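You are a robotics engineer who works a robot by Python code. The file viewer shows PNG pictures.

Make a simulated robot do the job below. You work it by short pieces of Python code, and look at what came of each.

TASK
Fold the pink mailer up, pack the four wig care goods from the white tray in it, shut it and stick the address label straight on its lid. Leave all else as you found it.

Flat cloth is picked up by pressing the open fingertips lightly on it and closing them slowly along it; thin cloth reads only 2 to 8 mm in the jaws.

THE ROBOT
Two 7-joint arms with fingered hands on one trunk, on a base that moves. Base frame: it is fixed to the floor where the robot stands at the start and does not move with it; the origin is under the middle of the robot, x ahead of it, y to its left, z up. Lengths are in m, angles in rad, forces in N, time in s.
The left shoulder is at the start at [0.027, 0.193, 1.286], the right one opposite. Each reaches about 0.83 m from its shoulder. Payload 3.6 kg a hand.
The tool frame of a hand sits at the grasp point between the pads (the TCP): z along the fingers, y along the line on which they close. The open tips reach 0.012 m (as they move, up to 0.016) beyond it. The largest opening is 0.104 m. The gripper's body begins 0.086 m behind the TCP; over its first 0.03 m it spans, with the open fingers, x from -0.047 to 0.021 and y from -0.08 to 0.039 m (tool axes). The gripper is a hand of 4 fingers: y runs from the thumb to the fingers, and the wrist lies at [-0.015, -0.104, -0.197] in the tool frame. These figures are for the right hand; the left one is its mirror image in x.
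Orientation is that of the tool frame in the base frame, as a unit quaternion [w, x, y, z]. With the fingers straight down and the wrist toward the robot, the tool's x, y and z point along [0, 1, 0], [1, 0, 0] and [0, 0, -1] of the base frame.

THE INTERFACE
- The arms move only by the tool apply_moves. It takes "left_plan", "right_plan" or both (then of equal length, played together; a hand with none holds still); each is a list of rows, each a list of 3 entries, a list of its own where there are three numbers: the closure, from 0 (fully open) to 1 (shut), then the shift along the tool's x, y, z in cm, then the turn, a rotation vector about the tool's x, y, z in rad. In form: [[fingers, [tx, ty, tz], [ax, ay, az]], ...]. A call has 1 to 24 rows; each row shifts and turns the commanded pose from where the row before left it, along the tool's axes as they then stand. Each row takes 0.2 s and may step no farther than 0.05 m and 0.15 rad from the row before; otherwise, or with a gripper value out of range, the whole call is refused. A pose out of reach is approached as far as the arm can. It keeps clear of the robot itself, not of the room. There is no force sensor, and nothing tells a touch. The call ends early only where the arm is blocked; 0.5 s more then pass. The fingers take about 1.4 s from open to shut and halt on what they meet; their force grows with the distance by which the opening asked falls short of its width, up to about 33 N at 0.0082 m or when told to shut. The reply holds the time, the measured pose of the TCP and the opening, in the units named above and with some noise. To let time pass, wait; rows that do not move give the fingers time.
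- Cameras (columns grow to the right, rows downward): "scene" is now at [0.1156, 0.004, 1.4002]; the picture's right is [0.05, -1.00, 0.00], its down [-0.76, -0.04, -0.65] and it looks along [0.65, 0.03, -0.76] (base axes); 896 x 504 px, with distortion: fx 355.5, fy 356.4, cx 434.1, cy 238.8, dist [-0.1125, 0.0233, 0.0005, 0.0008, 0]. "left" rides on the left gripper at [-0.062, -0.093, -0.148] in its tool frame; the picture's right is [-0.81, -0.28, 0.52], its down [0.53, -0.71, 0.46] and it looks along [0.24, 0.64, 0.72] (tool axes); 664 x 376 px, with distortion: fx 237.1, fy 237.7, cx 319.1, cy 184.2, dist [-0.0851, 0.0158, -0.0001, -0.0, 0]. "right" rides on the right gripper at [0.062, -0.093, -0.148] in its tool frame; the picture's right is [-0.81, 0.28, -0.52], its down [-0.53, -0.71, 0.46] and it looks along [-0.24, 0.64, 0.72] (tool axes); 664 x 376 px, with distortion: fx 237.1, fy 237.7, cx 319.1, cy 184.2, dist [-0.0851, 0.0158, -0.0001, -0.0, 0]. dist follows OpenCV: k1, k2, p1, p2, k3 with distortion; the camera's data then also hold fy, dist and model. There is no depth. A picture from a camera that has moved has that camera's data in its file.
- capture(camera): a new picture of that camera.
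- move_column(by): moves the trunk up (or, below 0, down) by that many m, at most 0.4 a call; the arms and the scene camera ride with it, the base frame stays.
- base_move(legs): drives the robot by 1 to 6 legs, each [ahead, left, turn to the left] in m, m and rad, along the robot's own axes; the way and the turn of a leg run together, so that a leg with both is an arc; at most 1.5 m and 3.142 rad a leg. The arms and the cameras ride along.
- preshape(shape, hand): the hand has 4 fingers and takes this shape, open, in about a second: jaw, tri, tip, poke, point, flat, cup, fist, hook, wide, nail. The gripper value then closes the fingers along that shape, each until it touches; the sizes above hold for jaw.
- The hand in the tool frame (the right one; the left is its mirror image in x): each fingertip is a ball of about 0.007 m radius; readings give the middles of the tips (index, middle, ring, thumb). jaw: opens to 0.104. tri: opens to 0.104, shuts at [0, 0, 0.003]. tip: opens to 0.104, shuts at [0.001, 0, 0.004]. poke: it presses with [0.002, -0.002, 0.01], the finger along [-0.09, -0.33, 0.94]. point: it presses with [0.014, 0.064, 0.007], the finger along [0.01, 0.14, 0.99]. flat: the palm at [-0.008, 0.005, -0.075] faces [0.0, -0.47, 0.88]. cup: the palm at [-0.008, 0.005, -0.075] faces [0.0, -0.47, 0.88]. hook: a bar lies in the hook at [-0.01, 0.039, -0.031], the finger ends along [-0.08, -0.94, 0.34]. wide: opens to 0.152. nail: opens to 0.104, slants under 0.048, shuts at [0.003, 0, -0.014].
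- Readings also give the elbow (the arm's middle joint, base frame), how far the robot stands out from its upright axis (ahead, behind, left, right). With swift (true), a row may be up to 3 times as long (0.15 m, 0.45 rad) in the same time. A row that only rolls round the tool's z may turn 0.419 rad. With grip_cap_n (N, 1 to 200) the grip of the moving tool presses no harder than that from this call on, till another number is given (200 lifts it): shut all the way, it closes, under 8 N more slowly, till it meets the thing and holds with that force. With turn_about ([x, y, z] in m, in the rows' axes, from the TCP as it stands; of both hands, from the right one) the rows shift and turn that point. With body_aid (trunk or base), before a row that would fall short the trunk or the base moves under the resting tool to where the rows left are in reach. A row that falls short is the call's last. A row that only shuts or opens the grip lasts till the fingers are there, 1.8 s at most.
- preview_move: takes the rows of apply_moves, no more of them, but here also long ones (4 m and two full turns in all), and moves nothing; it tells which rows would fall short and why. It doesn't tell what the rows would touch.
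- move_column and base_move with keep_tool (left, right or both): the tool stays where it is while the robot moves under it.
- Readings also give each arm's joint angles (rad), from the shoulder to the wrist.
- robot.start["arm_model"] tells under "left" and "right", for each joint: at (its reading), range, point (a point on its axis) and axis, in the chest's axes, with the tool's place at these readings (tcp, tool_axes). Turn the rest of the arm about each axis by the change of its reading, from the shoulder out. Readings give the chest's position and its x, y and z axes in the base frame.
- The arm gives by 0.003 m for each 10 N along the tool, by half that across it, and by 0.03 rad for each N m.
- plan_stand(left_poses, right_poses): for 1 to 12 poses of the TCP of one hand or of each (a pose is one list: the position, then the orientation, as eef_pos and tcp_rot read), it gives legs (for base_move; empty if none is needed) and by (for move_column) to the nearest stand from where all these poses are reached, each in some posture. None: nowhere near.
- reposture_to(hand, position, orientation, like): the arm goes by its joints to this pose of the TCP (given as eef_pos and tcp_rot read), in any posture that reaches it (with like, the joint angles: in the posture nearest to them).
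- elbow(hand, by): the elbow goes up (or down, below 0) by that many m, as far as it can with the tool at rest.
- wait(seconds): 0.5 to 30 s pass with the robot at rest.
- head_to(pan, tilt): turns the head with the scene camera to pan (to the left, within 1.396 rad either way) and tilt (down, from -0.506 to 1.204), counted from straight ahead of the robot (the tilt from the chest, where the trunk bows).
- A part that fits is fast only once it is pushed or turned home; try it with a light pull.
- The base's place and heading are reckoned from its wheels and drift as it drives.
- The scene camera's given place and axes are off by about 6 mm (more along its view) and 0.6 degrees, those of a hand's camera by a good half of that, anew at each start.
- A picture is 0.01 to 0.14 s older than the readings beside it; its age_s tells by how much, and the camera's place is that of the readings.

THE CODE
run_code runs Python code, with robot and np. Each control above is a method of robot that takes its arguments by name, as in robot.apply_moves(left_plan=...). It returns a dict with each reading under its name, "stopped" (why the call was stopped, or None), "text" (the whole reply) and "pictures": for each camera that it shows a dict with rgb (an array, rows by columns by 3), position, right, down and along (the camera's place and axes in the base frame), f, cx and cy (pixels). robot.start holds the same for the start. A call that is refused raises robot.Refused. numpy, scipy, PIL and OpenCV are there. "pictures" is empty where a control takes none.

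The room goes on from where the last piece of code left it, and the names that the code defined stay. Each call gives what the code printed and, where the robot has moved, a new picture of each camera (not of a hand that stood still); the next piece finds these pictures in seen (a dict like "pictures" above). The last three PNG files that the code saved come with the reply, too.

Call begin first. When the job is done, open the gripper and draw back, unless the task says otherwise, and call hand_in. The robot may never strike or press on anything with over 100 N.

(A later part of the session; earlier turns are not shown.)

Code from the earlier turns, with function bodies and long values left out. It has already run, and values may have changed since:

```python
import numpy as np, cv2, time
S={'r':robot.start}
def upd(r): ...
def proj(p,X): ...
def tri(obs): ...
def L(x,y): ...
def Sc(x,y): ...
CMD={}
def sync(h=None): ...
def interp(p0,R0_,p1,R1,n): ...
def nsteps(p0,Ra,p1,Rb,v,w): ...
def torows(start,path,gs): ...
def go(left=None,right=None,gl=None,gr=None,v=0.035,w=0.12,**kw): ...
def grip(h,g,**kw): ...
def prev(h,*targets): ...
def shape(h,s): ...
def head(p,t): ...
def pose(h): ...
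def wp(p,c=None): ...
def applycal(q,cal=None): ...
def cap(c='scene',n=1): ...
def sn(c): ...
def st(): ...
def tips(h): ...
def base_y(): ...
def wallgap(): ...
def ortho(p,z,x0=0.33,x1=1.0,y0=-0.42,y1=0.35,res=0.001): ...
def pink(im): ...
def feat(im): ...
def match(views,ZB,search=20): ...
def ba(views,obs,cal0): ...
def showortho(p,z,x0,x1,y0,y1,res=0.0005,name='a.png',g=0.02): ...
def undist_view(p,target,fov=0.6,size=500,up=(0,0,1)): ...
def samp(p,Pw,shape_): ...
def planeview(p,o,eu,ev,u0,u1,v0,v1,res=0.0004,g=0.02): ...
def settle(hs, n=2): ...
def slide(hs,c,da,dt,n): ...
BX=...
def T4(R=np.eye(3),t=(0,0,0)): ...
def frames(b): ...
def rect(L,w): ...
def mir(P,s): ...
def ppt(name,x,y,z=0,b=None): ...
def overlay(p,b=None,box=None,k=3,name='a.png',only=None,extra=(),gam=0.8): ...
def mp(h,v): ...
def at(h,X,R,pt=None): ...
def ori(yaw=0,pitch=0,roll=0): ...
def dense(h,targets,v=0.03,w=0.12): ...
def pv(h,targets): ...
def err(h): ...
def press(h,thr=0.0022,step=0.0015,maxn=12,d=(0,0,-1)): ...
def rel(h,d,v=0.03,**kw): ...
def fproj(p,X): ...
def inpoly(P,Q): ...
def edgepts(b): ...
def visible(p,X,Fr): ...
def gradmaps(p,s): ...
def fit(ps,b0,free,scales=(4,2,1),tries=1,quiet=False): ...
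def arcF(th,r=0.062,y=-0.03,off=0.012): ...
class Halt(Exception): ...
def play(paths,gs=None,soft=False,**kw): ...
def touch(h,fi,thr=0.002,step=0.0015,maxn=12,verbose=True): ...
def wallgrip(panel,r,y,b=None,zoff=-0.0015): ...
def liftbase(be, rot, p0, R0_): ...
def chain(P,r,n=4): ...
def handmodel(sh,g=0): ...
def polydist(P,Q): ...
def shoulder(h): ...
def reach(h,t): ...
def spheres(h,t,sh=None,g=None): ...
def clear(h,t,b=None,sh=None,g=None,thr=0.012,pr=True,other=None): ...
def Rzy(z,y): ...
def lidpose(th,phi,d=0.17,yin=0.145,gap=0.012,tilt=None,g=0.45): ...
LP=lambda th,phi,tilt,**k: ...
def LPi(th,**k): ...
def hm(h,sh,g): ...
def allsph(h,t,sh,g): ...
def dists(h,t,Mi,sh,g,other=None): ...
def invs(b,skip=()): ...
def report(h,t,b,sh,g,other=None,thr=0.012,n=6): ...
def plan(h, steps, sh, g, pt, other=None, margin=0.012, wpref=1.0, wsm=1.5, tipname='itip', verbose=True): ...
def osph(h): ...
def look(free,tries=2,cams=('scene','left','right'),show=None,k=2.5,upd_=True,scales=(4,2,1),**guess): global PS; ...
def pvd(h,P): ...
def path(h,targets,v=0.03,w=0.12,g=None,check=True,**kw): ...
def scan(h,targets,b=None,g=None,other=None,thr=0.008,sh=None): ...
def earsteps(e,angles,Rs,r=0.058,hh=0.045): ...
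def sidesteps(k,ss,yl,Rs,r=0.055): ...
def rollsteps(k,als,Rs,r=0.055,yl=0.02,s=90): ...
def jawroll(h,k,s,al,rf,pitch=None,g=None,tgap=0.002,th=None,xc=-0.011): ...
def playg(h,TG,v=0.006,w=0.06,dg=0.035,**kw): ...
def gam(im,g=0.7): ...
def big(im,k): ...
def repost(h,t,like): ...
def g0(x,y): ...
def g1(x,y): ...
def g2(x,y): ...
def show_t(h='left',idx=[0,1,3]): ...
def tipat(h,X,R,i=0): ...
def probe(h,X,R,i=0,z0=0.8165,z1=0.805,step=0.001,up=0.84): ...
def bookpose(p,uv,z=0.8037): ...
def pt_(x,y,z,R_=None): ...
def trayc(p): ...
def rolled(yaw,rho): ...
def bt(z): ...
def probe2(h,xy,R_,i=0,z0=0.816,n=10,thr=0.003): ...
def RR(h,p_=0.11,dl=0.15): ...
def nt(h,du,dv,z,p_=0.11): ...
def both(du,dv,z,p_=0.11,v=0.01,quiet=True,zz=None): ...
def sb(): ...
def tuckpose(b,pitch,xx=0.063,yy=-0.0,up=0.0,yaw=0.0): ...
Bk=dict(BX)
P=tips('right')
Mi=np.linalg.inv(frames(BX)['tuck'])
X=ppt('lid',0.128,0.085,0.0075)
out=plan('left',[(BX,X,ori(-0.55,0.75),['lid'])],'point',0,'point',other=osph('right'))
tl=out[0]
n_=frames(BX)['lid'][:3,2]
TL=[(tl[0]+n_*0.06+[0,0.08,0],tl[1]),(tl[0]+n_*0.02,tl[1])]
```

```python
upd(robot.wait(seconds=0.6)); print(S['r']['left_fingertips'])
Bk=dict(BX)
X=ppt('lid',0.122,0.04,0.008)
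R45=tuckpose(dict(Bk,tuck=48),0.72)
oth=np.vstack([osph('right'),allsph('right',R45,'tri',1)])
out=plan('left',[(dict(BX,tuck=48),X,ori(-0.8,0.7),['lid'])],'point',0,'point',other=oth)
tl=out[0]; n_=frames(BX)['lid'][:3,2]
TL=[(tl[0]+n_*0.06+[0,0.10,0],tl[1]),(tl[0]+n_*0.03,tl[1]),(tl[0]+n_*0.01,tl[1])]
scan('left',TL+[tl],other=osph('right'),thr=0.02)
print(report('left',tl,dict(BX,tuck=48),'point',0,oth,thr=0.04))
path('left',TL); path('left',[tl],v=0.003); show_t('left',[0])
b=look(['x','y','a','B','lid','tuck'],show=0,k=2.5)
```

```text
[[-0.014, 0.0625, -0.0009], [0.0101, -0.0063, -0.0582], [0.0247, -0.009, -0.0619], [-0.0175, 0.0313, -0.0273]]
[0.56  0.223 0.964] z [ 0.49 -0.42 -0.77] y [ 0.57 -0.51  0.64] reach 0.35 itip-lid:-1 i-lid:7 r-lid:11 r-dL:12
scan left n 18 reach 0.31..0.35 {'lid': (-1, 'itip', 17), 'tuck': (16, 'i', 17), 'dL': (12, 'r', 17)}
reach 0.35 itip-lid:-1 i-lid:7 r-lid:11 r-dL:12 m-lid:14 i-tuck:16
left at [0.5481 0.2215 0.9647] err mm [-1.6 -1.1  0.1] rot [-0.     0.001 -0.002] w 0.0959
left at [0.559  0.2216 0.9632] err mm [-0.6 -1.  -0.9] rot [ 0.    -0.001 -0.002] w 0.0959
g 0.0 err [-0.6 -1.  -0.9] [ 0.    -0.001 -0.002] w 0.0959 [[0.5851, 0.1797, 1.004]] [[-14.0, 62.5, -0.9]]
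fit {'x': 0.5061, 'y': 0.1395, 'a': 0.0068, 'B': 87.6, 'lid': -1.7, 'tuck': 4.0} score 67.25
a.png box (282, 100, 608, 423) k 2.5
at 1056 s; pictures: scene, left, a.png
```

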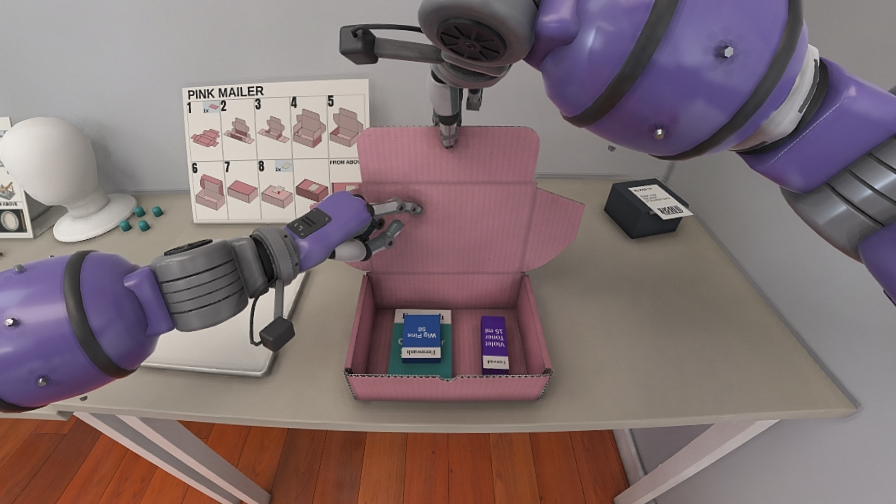

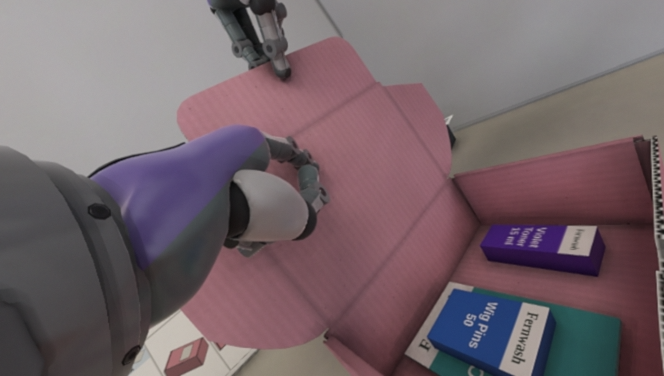

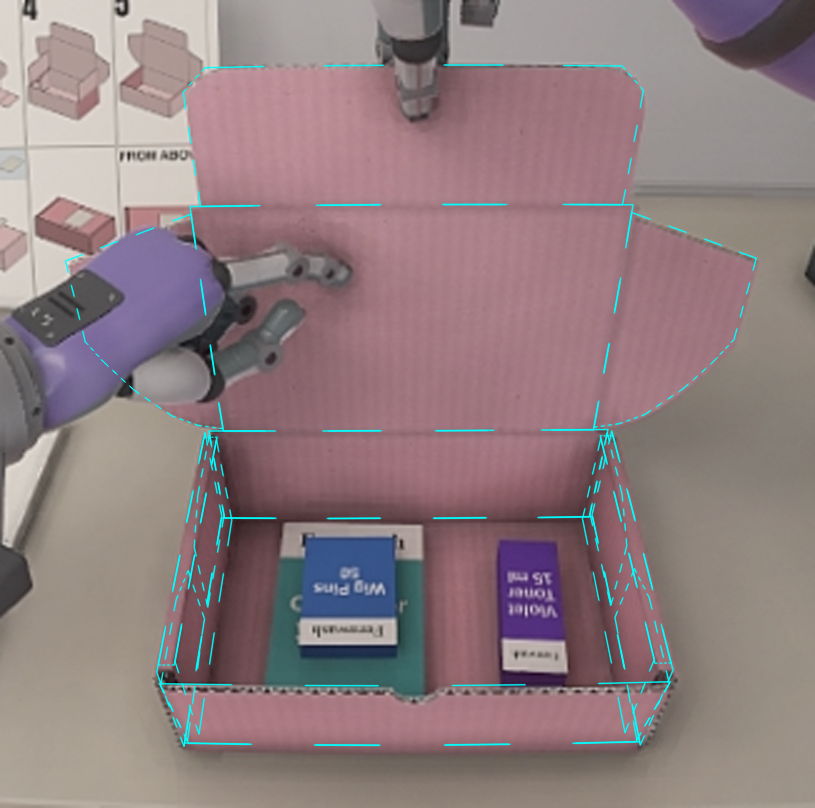

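```python
BX.update(Bk)
for t,p in [(14,.36),(24,.48),(36,.6),(48,.72)]:
    path('right',[tuckpose(dict(Bk,tuck=t),p)],v=0.004,w=0.05,quiet=True); print(t,'R',(err('right')*1e3).round(1),'L',(err('left')*1e3).round(1),S['r']['left_fingertips'][0])
    if err('right')[2]>0.006: break
b=look(['x','y','a','B','lid','tuck'],show=1,k=2,tuck=t,upd_=False)
```

```text
14 R [ 0.7 -1.3  2.5] L [-0.8 -1.7 -0.3] [-0.014, 0.0625, -0.0009]
24 R [ 1.2 -0.7  1. ] L [-0.6 -1.1 -1.8] [-0.014, 0.0625, -0.0009]
36 R [ 0.2 -1.7  2.7] L [-1.1 -1.4 -1.6] [-0.014, 0.0625, -0.0009]
right at [0.5503 0.1394 1.0886] err mm [ 0.4 -1.   4.5] rot [ 0.005 -0.007  0.006] w 0.0
48 R [ 0.4 -1.   4.5] L [-2.7 -1.  -0.6] [-0.014, 0.0625, -0.0009]
fit {'x': 0.5264, 'y': 0.1434, 'a': -0.1004, 'B': 85.0, 'lid': 16.6, 'tuck': 21.9} score 57.41
a.png box (137, 0, 664, 376) k 2
at 1060 s; pictures: scene, right, left, a.png
```

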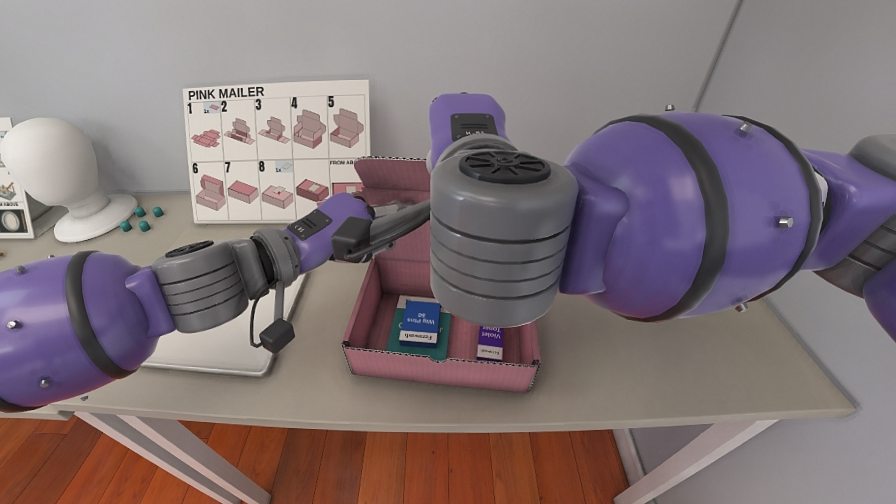

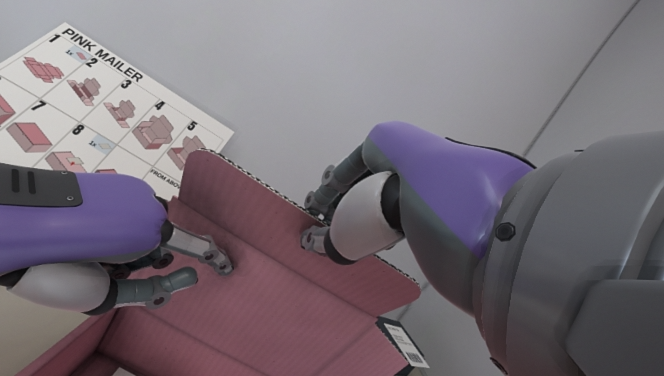

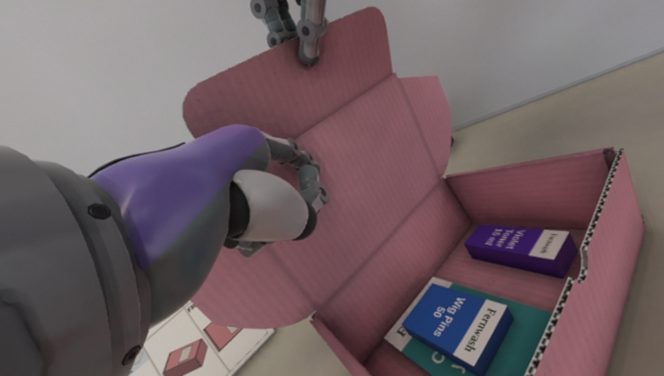

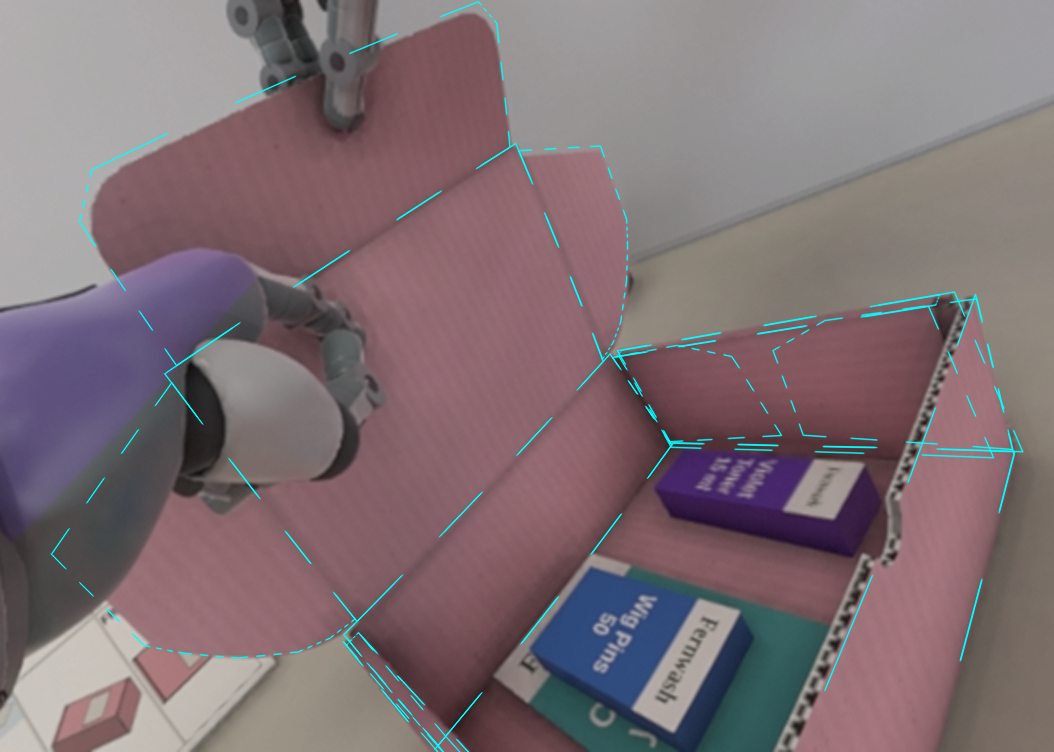

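```python
n_=frames(b)['lid'][:3,2]
rel('left',n_*0.03+[0,0.05,-0.01],v=0.015)
def inpanel(h,name,b=None):
    Mi=np.linalg.inv(frames(b or BX)[name]); return (tips(h)@Mi[:3,:3].T+Mi[:3,3]).round(4)
BX.update(b)
b=look(['x','y','a','B','F','lid','tuck','dL','dR'],show=1,k=2,tuck=28,tries=3)
print(inpanel('right','tuck')); show_t('right')
```

```text
left at [0.5287 0.2742 0.9465] err mm [-1.7 -1.4 -1.5] rot [ 0.    -0.001 -0.002] w 0.0957
fit {'x': 0.5292, 'y': 0.1436, 'a': -0.1049, 'B': 85.6, 'F': 84.1, 'lid': 18.1, 'tuck': 29.8, 'dL': -0.9, 'dR': 1.4} score 65.71
a.png box (184, 0, 622, 376) k 2
[[ 0.0579  0.0072 -0.0252]
 [ 0.056  -0.0108 -0.0244]
 [ 0.1233 -0.0325 -0.0179]
 [ 0.0581 -0.0019 -0.0117]]
g 1.0 err [-0.5 -1.2  5. ] [ 0.003 -0.008  0.006] w 0.0 [[0.5569, 0.1479, 1.0912], [0.5558, 0.1299, 1.0893], [0.5461, 0.1398, 1.0821]] [[8.7, 7.1, 3.5], [-9.3, 4.9, 4.0], [0.7, -7.1, 3.0]]
at 1062 s; pictures: scene, left, a.png
```

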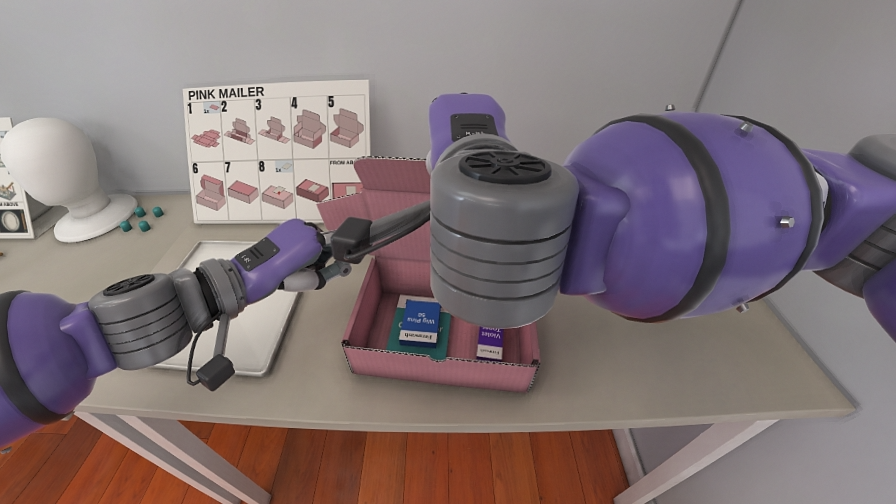

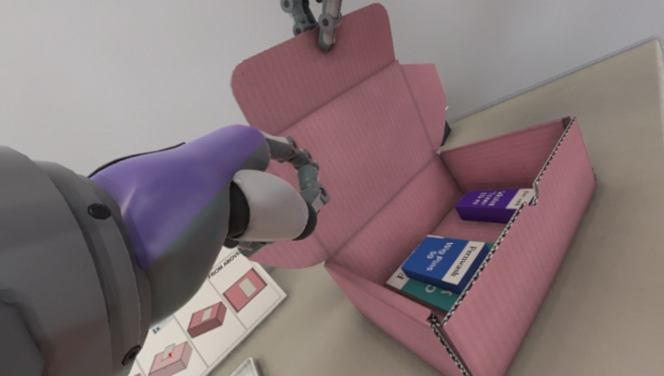

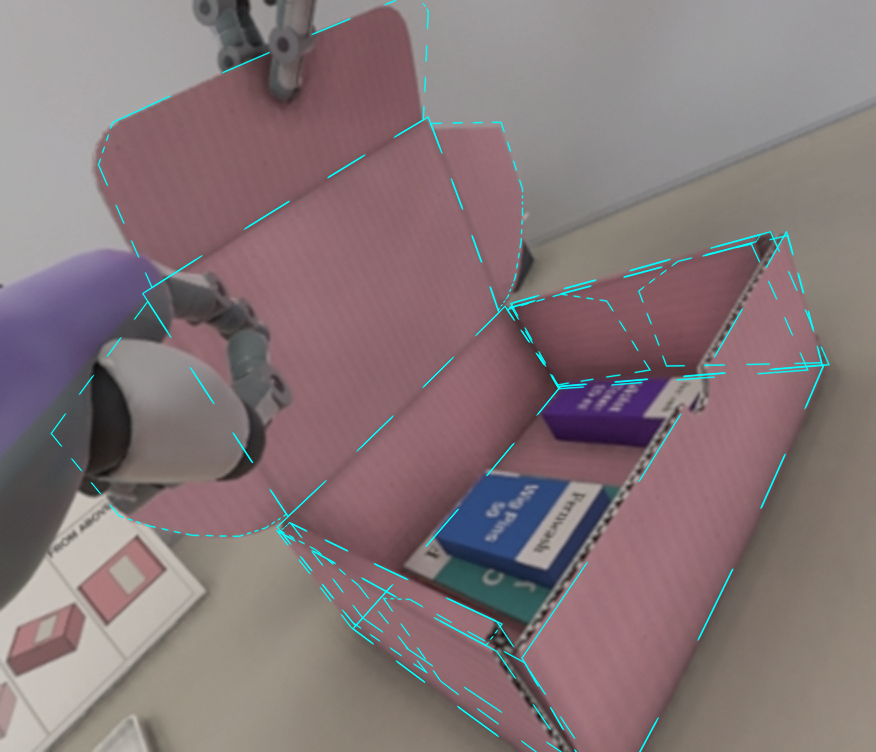

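```python
src=open('h9.py').read()
s2=src[src.index('def fit('):].replace('def fit(ps,b0,free,','def fit(ps,b0,free,pen=None,').replace('            return c\n','            return c+(pen(bb) if pen else 0)\n')
s2+='''
def look(free,tries=2,cams=('scene','left','right'),show=None,k=2.5,upd_=True,scales=(4,2,1),pen=None,new=True,**guess):
    global PS
    if new: PS=[cap(c,2) for c in cams]
    b=fit(PS,dict(BX,**guess),free,pen=pen,tries=tries,scales=scales)
    if upd_: BX.update(b)
    if show is not None: overlay(PS[show],b,k=k)
    return b
def onpanel(X,name,z,w=0.5):
    def pen(b):
        M=frames(b)[name]; return w*(((X-M[:3,3])@M[:3,2]-z)*1e3)**2*0.2
    return pen
'''
open('h18.py','w').write(s2); exec(s2)
def pinchpt(h):
    t=tips(h); return ((t[0]+t[1])/2+t[3])/2
for l0,t0 in [(18,15),(12,30),(8,42)]:
    b=look(['x','y','a','B','lid','tuck'],pen=onpanel(pinchpt('right'),'tuck',-0.003),new=False,upd_=False,lid=l0,tuck=t0)
    print(inpanel('right','tuck',b)[[0,3]])
overlay(PS[1],b,k=2,name='a.png'); overlay(PS[2],b,k=2.5,name='b.png'); overlay(PS[0],b,k=2.5,name='c.png');
```

```text
fit {'x': 0.5292, 'y': 0.1434, 'a': -0.1043, 'B': 85.2, 'lid': 18.6, 'tuck': 15.9} score 68.14
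[[ 0.0625  0.0074 -0.0105]
 [ 0.0595 -0.0018  0.0027]]
fit {'x': 0.5295, 'y': 0.1429, 'a': -0.1049, 'B': 86.5, 'lid': 17.1, 'tuck': 16.2} score 67.14
[[ 0.0617  0.0079 -0.0114]
 [ 0.0588 -0.0013  0.0018]]
fit {'x': 0.5292, 'y': 0.1435, 'a': -0.1051, 'B': 85.3, 'lid': 18.4, 'tuck': 15.9} score 68.19
[[ 0.0624  0.0073 -0.0106]
 [ 0.0594 -0.0018  0.0025]]
a.png box (184, 0, 623, 376) k 2
b.png box (0, 122, 446, 376) k 2.5
c.png box (288, 132, 616, 416) k 2.5
at 1062 s; pictures: a.png, b.png, c.png
```

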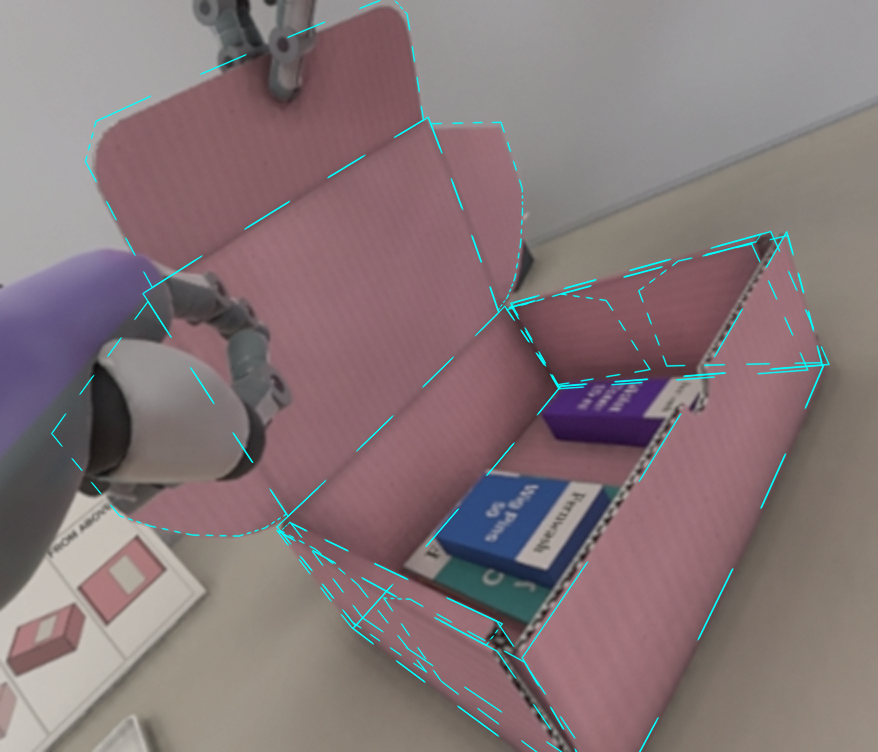

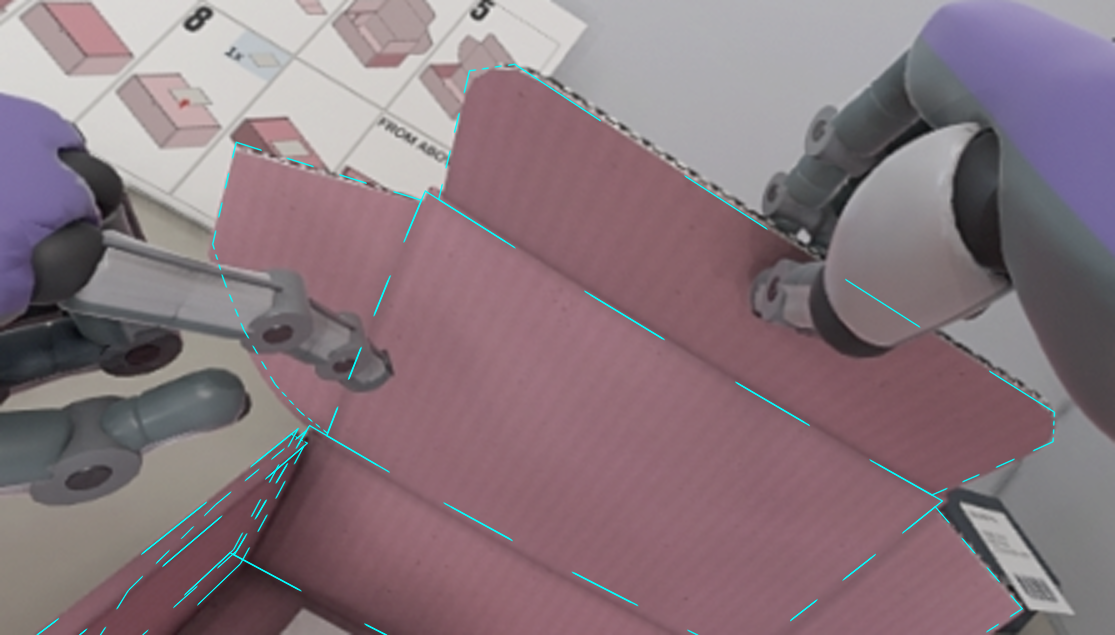

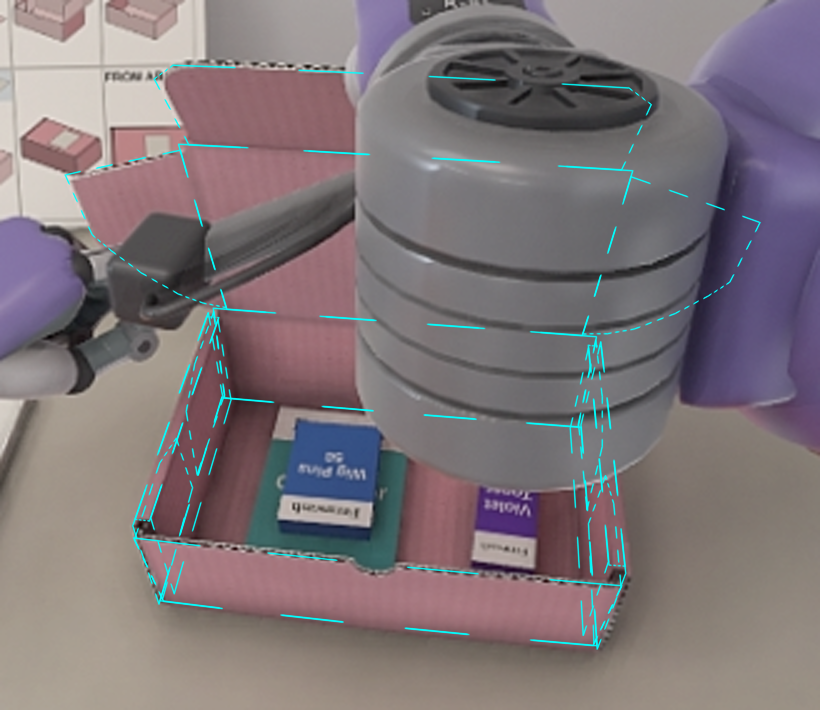

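```python
BX.update(b); Bk=dict(BX)
def tuckpose(b,pitch,xx=0.061,yy=0.0,up=0.0,yaw=0.0):
    R_=ori(b['a']+yaw,pitch); X=ppt('tuck',xx,yy,-0.0035,b); t=at('right',X,R_,'pinch'); return (t[0]-R_[:,2]*up,R_)
print(CMD['right'][0],tuckpose(Bk,.72)[0])
for t,l,p in [(36,13,.78),(46,10,.85),(56,8,.92)]:
    path('right',[tuckpose(dict(Bk,tuck=t,lid=l),p)],v=0.003,w=0.04,quiet=True); print(t,'R',(err('right')*1e3).round(1),CMD['right'][0])
    if np.linalg.norm(err('right'))>0.011: break
b=look(['x','y','a','B','lid','tuck'],pen=onpanel(pinchpt('right'),'tuck',-0.003),show=1,k=2,tuck=t-5,lid=l+2); print(inpanel('right','tuck')[[0,3]])
```

```text
[0.5499 0.1404 1.0841] [0.5484 0.1414 1.0892]
right at [0.5488 0.1401 1.0892] err mm [-0.9 -1.3  6. ] rot [ 0.008 -0.004  0.012] w 0.0
36 R [-0.9 -1.3  6. ] [0.5497 0.1413 1.0832]
right at [0.5498 0.1407 1.0866] err mm [-2.4 -0.3  7.9] rot [ 0.003 -0.009  0.011] w 0.0
46 R [-2.4 -0.3  7.9] [0.5522 0.141  1.0787]
right at [0.5518 0.1399 1.0792] err mm [-0.4 -1.1  7. ] rot [ 0.001 -0.006  0.012] w 0.0
56 R [-0.4 -1.1  7. ] [0.5522 0.141  1.0722]
fit {'x': 0.53, 'y': 0.144, 'a': -0.1126, 'B': 77.9, 'lid': 25.0, 'tuck': 29.0} score 57.93
a.png box (187, 0, 622, 376) k 2
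[[ 0.0593  0.0078 -0.0108]
 [ 0.0585 -0.0019  0.0029]]
at 1065 s; pictures: scene, right, a.png
```

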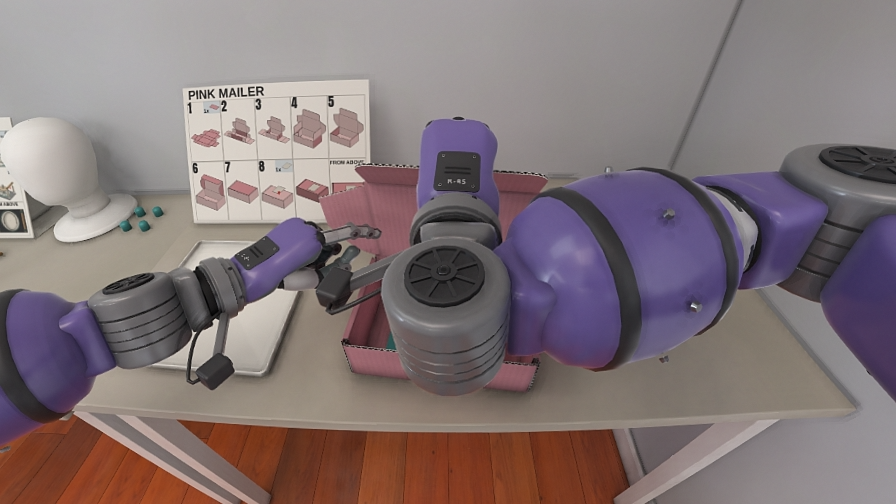

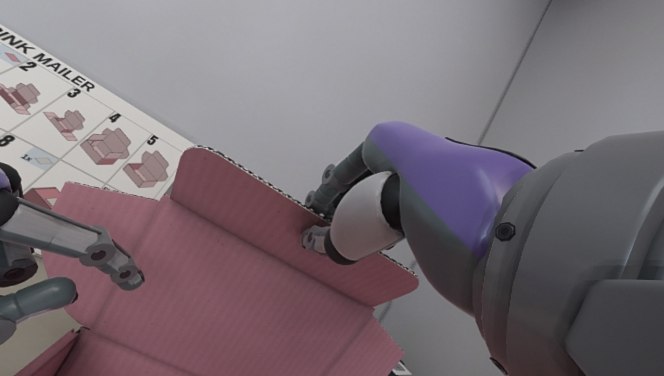

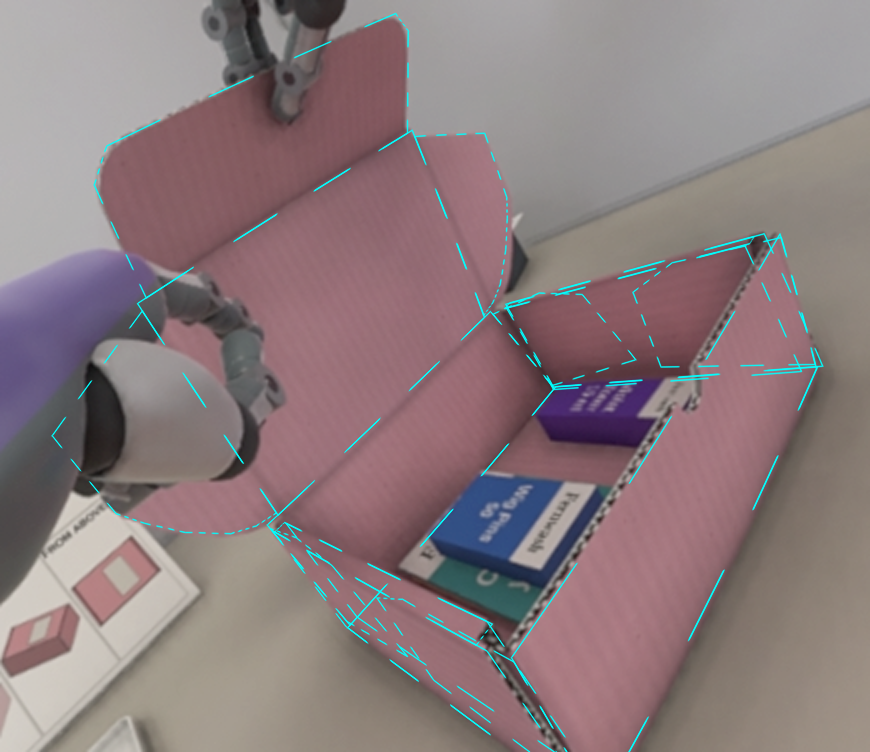

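```python
Bk=dict(BX)
def tuckpose(b,pitch,xx=0.059,yy=0.0,up=0.0,yaw=0.0):
    R_=ori(b['a']+yaw,pitch); X=ppt('tuck',xx,yy,-0.0035,b); t=at('right',X,R_,'pinch'); return (t[0]-R_[:,2]*up,R_)
for t,B_,l,p in [(34,80,16,.8),(40,81,9,.75),(52,81,7,.85),(62,81,6,.92)]:
    path('right',[tuckpose(dict(Bk,tuck=t,lid=l,B=B_),p)],v=0.004,w=0.04,quiet=True); print(t,'R',(err('right')*1e3).round(1),CMD['right'][0])
    if np.linalg.norm(err('right'))>0.009: break
b=look(['x','y','a','B','lid','tuck'],pen=onpanel(pinchpt('right'),'tuck',-0.003),show=1,k=2,tuck=t-10,lid=l+3); print(inpanel('right','tuck')[[0,3]])
```

```text
34 R [-0.1 -0.7  3.4] [0.5689 0.1396 1.0843]
right at [0.5825 0.1362 1.0902] err mm [-1.2 -1.7  4.7] rot [-0.    -0.005  0.008] w 0.0
40 R [-1.2 -1.7  4.7] [0.5837 0.1379 1.0855]
right at [0.5791 0.1376 1.0838] err mm [-2.1 -0.6  5.5] rot [ 0.001 -0.005  0.01 ] w 0.0
52 R [-2.1 -0.6  5.5] [0.5812 0.1382 1.0783]
right at [0.5783 0.137  1.076 ] err mm [ 0.4 -1.6  5.2] rot [0.001 0.001 0.008] w 0.0
62 R [ 0.4 -1.6  5.2] [0.5779 0.1386 1.0708]
fit {'x': 0.5323, 'y': 0.1433, 'a': -0.1098, 'B': 80.0, 'lid': 10.9, 'tuck': 51.9} score 53.26
a.png box (187, 0, 619, 376) k 2
[[ 0.0564  0.008  -0.0116]
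 [ 0.0556 -0.0002  0.0018]]
at 1070 s; pictures: scene, right, a.png
```

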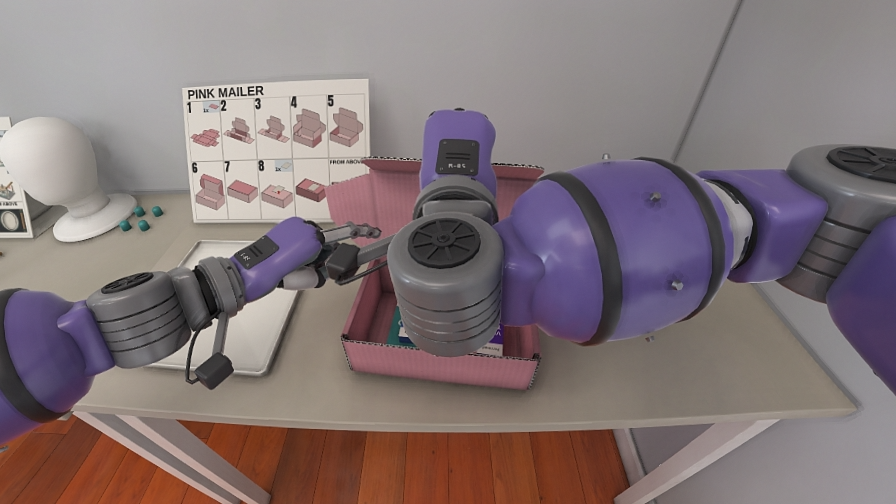

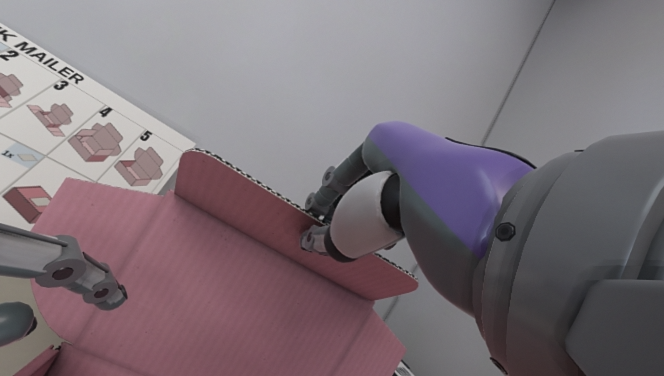

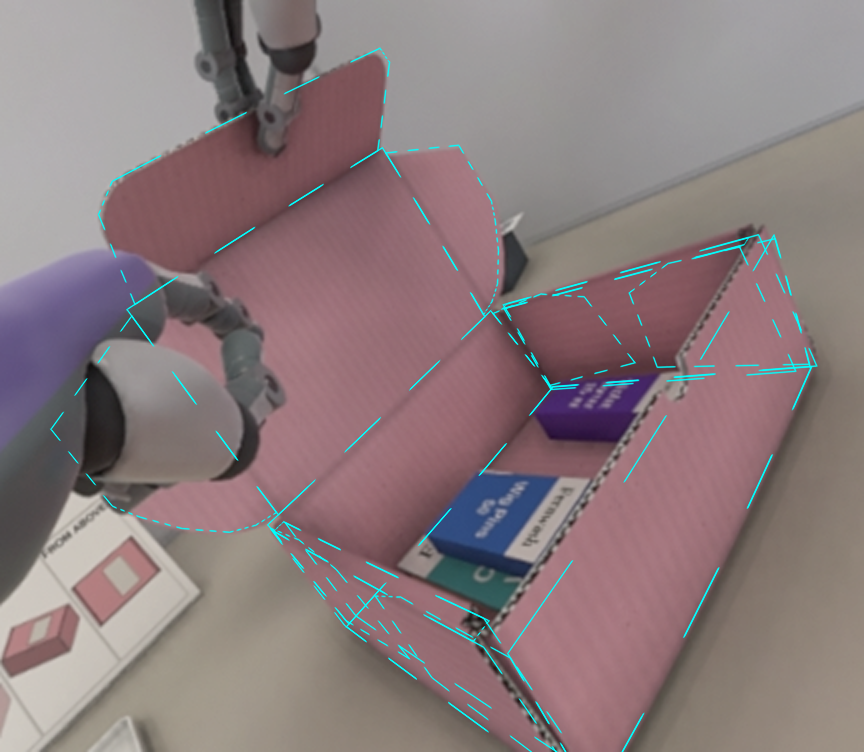

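```python
rel('left',(-0.02,0.05,0.0))
Bk=dict(BX)
TT=[tuckpose(dict(Bk,tuck=t,lid=l,B=81),p,xx=0.056) for t,l,p in [(70,11,1.02),(82,10,1.12),(94,9,1.2),(106,8,1.27)]]
print(prev('right',*TT)[:200],[round(reach('right',t),2) for t in TT]); print(report('right',TT[-1],dict(Bk,tuck=106,lid=8,B=81),'tri',1,osph('left'),thr=0.05,n=9))
for i,t in enumerate(TT[:3]):
    path('right',[t],v=0.004,w=0.04,quiet=True); print('R',(err('right')*1e3).round(1),CMD['right'][0],S['r']['right_joint angles'])
    if np.linalg.norm(err('right'))>0.010: break
b=look(['x','y','a','B','lid','tuck'],pen=onpanel(pinchpt('right'),'tuck',-0.003),show=1,k=2,tuck=86,lid=12); print(inpanel('right','tuck')[[0,3]])
```

```text
left at [0.5103 0.324  0.9474] err mm [-0.1 -1.5 -0.6] rot [-0.     0.001 -0.002] w 0.0957
every row is in reach
right fingertips at the last pose, as now bent (base frame): [[0.513, 0.298, 1.032], [0.516, 0.28, 1.032], [0.452, 0.253, 1.042], [0.51, 0.289, 1.019]] [0.33, 0.34, 0.35, 0.37]
reach 0.37 ttip-tuck:-8 itip-tuck:-3 mtip-tuck:-2 t-tuck:-1 rtip-tuck:-0 i-tuck:12 r-tuck:19 m-tuck:20 itip-lid:44
right at [0.5602 0.1376 1.0624] err mm [-3.  -2.3  4.5] rot [ 0.005 -0.     0.012] w 0.0
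R [-3.  -2.3  4.5] [0.5632 0.1399 1.0579] [1.991, 0.375, -1.782, 2.19, -0.251, -1.95, 1.698]
R [0.1 0.1 3.9] [0.5627 0.1399 1.0473] [1.922, 0.361, -1.84, 2.143, -0.438, -1.96, 1.7]
right at [0.5627 0.1392 1.0404] err mm [-1.6 -0.5  4. ] rot [-0.001 -0.002  0.007] w 0.0
R [-1.6 -0.5  4. ] [0.5644 0.1398 1.0364] [1.848, 0.365, -1.848, 2.098, -0.597, -1.939, 1.674]
fit {'x': 0.5304, 'y': 0.1434, 'a': -0.1077, 'B': 84.4, 'lid': 3.3, 'tuck': 93.0} score 60.38
a.png box (220, 21, 602, 356) k 2
[[ 0.0548  0.0086 -0.0094]
 [ 0.06   -0.001   0.0042]]
at 1074 s; pictures: scene, right, left, a.png
```

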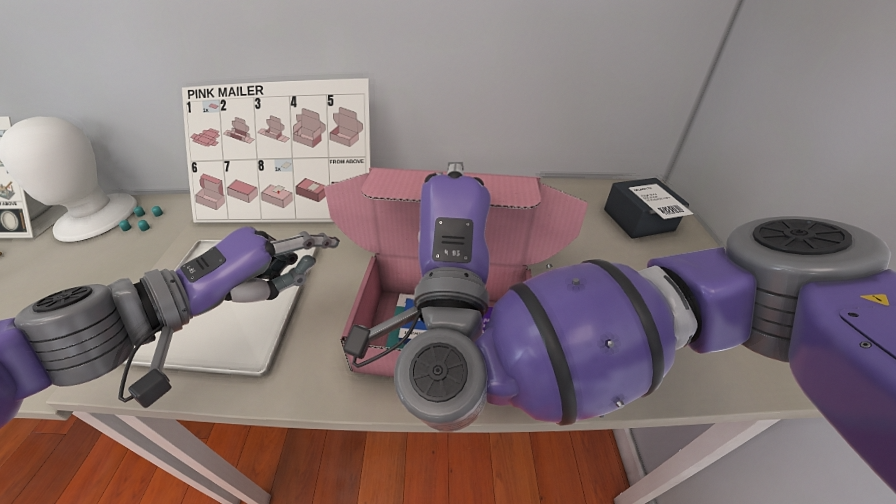

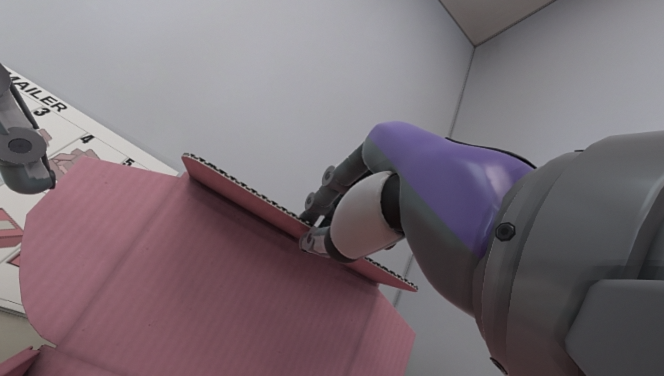

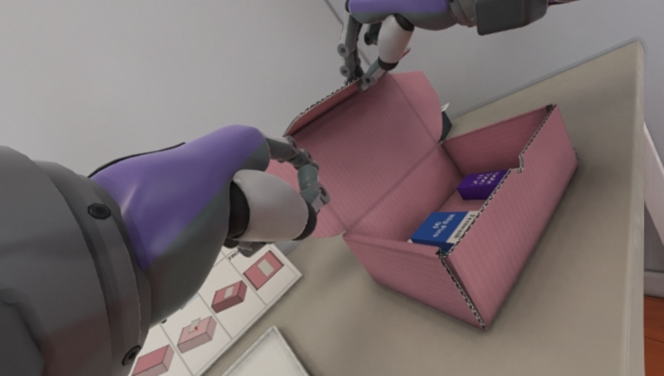

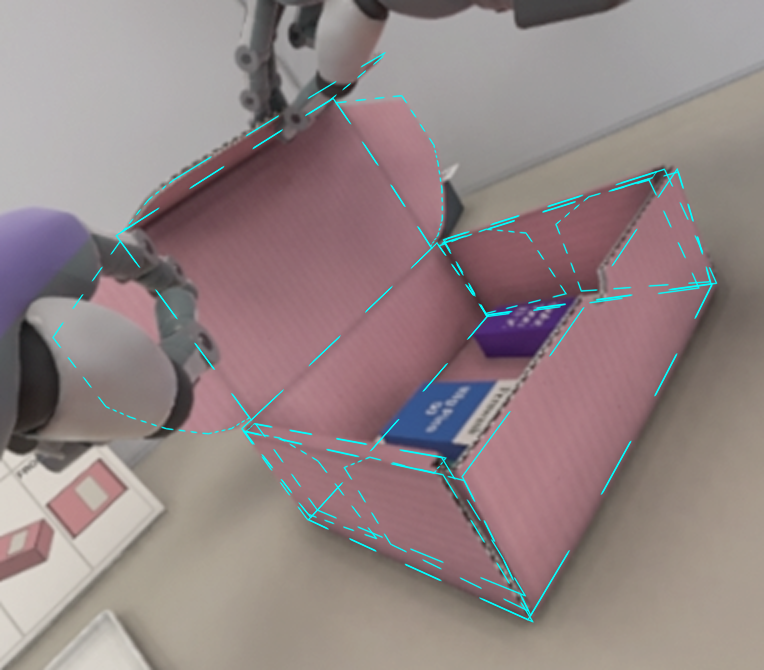

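```python
path('right',[TT[3]],v=0.004,w=0.04,quiet=True); print('R',(err('right')*1e3).round(1))
b=look(['x','y','a','B','F','lid','tuck'],pen=onpanel(pinchpt('right'),'tuck',-0.003),tuck=104,lid=4)
Bk=dict(BX)
for t,p in [(92,1.2),(80,1.1),(72,1.05)]:
    path('right',[tuckpose(dict(Bk,tuck=t),p,xx=0.057)],v=0.005,w=0.05,quiet=True); print(t,'R',(err('right')*1e3).round(1))
    if err('right')[2]<0.0005: break
grip('right',0.55); 
R_=CMD['right'][1]
path('right',[(CMD['right'][0]-R_[:,2]*0.05+[0,0,0.0],R_)],v=0.012,grip_cap_n=200)
path('right',[(np.array([0.50,-0.05,1.08]),ori(0.3,0.6)),(np.array([0.51,-0.12,1.0]),ori(0.5,0.3))])
b=look(['x','y','a','B','F','lid','tuck','dL','dR'],show=0,tuck=75,tries=3); st()
```

```text
right at [0.5678 0.1382 1.0311] err mm [-0.2 -1.2  5.7] rot [ 0.004 -0.007  0.014] w 0.0
R [-0.2 -1.2  5.7]
fit {'x': 0.5296, 'y': 0.1426, 'a': -0.1105, 'B': 85.7, 'F': 87.9, 'lid': -0.8, 'tuck': 105.1} score 57.15
92 R [-0.7 -1.   2.9]
80 R [-0.4 -1.7  2.7]
72 R [ 0.9 -1.6  0.6]
right at [0.5746 0.136  1.0635] err mm [ 0.9 -1.7  0.6] rot [-0.004 -0.     0.006] w 0.0457
right at [0.5296 0.14   1.091 ] err mm [-1.  -2.5  3.2] rot [-0.004 -0.     0.006] w 0.0458
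right PREVIEW right hand would fall short: row 3, 4, 5, 6, 7 (row 3: joint 4 at its end (1 is at the shoulder); short by 0.022 m and 0.07 rad; another posture of the arm reaches the last pose; with body_aid the robot looks for a place from which the rows are in reach) | reach [0.27 0.25 0.23 0.22 0.22 0.23 0.24 0.26 0.29 0.31 0.33]
Traceback (most recent call last):
  File "code170", line 11, in <module>
    path('right',[(np.array([0.50,-0.05,1.08]),ori(0.3,0.6)),(np.array([0.51,-0.12,1.0]),ori(0.5,0.3))])
    ~~~~^^^^^^^^^^^^^^^^^^^^^^^^^^^^^^^^^^^^^^^^^^^^^^^^^^^^^^^^^^^^^^^^^^^^^^^^^^^^^^^^^^^^^^^^^^^^^^^^
Halt
at 1081 s; pictures: scene, right
```

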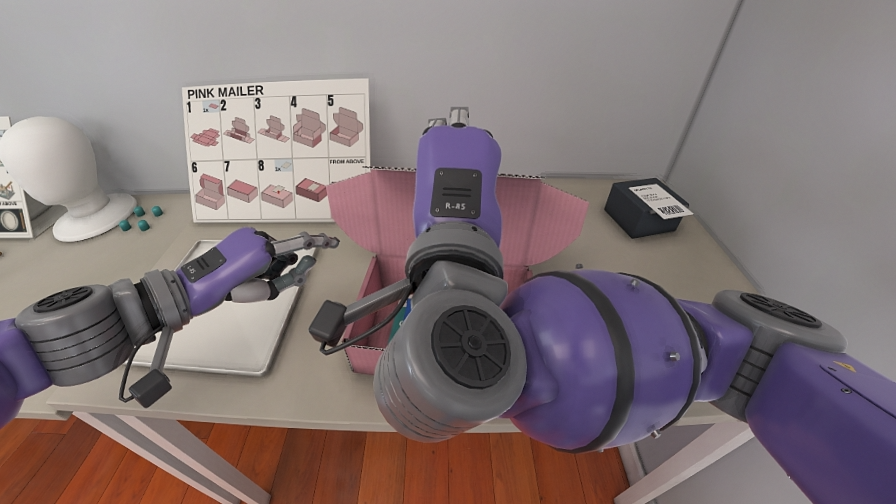

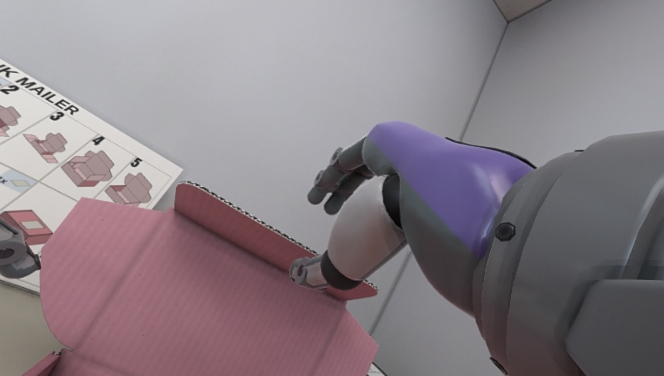

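```python
BX['tuck']=72
T=[(np.array([0.52,0.13,1.125]),ori(0,0.45)),(np.array([0.52,-0.04,1.10]),ori(0.3,0.15)),(np.array([0.52,-0.12,1.0]),ori(0.5,0.2))]
scan('right',T,thr=0.015); path('right',T)
b=look(['x','y','a','B','F','lid','tuck','dL','dR'],show=0,tuck=72,tries=3); st(); overlay(PS[2],k=2.5,name='b.png');
```

```text
scan right n 28 reach 0.29..0.35 {}
right PREVIEW right hand would fall short: row 7, 8, 9, 10, 11, 12 (row 7: joint 2, 6 at its end (1 is at the shoulder); short by 0.01 m and 0.035 rad; another posture of the arm reaches the last pose; with body_aid the robot looks for a place from which the rows are in reach) | reach [0.3  0.29 0.29 0.3  0.31 0.32 0.31 0.3  0.31 0.31 0.32 0.34 0.33 0.33 0.34 0.34 0.35]
Traceback (most recent call last):
  File "code171", line 4, in <module>
    scan('right',T,thr=0.015); path('right',T)
                               ~~~~^^^^^^^^^^^
Halt
at 1081 s; pictures: scene
```

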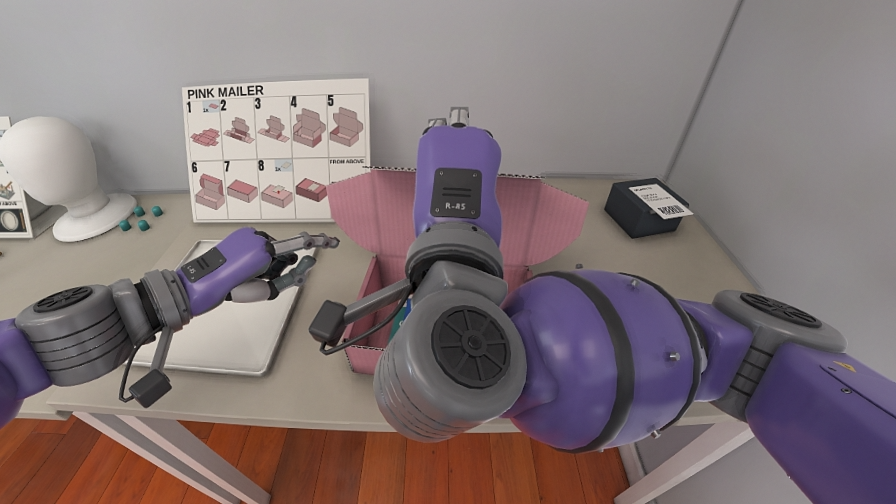

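```python
st()
def tryways(h,ways,thr=0.01,run=True,**kw):
    o='left' if h=='right' else 'right'
    for T in ways:
        w=scan(h,T,thr=thr,other=osph(o))
        if min([v[0] for v in w.values()]+[1])>0.006 and pvd(h,dense(h,T)):
            if run: path(h,T,**kw)
            return T
    raise Halt()
E_=(np.array([0.53,-0.12,1.0]),ori(0.5,0.2))
tryways('right',[[(np.array([0.55,0.10,1.125]),ori(0.45,0.5)),(np.array([0.55,-0.06,1.10]),ori(0.6,0.25)),E_],
 [(np.array([0.53,0.10,1.09]),ori(0.6,0.8)),(np.array([0.54,-0.06,1.08]),ori(0.7,0.4)),E_],
 [(np.array([0.58,0.12,1.14]),ori(0.3,0.6)),(np.array([0.58,-0.08,1.12]),ori(0.5,0.3)),E_]])
b=look(['x','y','a','B','F','lid','tuck','dL','dR'],show=0,tuck=72,tries=3); st(); overlay(PS[2],k=2.5,name='b.png');
```

```text
left [0.5102 0.3241 0.9472] y [ 0.57 -0.51  0.64] z [ 0.49 -0.42 -0.77] w 0.0957 point q [1.065, 1.407, -0.934, 2.169, -0.044, -0.028, 1.286] elb [0.139 0.64  1.101]
right [0.5296 0.14   1.091 ] y [ 0.49 -0.05  0.87] z [ 0.86 -0.09 -0.5 ] w 0.0458 tri q [1.578, 0.342, -1.367, 2.297, -0.599, -1.888, 1.182] elb [ 0.36  -0.127  1.015]
t 1081.1 stopped None out [0.544, 0.261, 0.566, 0.338]
scan right n 27 reach 0.27..0.38 {}
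right at [ 0.5334 -0.1227  1.0009] err mm [ 3.4 -2.7  0.9] rot [-0.     0.001  0.01 ] w 0.0461
fit {'x': 0.5299, 'y': 0.1409, 'a': -0.1163, 'B': 83.4, 'F': 86.2, 'lid': 2.7, 'tuck': 68.0, 'dL': 3.9, 'dR': 2.4} score 105.05
a.png box (299, 140, 614, 416) k 2.5
left [0.5118 0.3239 0.9471] y [ 0.57 -0.51  0.64] z [ 0.49 -0.42 -0.76] w 0.0957 point q [1.056, 1.403, -0.927, 2.166, -0.045, -0.028, 1.286] elb [0.139 0.641 1.102]
right [ 0.5334 -0.1227  1.0009] y [0.86 0.48 0.2 ] z [ 0.17  0.1  -0.98] w 0.0461 tri q [1.208, 1.272, -0.51, 2.035, 1.361, -1.021, 0.124] elb [ 0.176 -0.341  1.095]
t 1086.9 stopped None out [0.577, 0.261, 0.566, 0.561]
b.png box (0, 0, 338, 268) k 2.5
at 1087 s; pictures: scene, right, a.png, b.png
```

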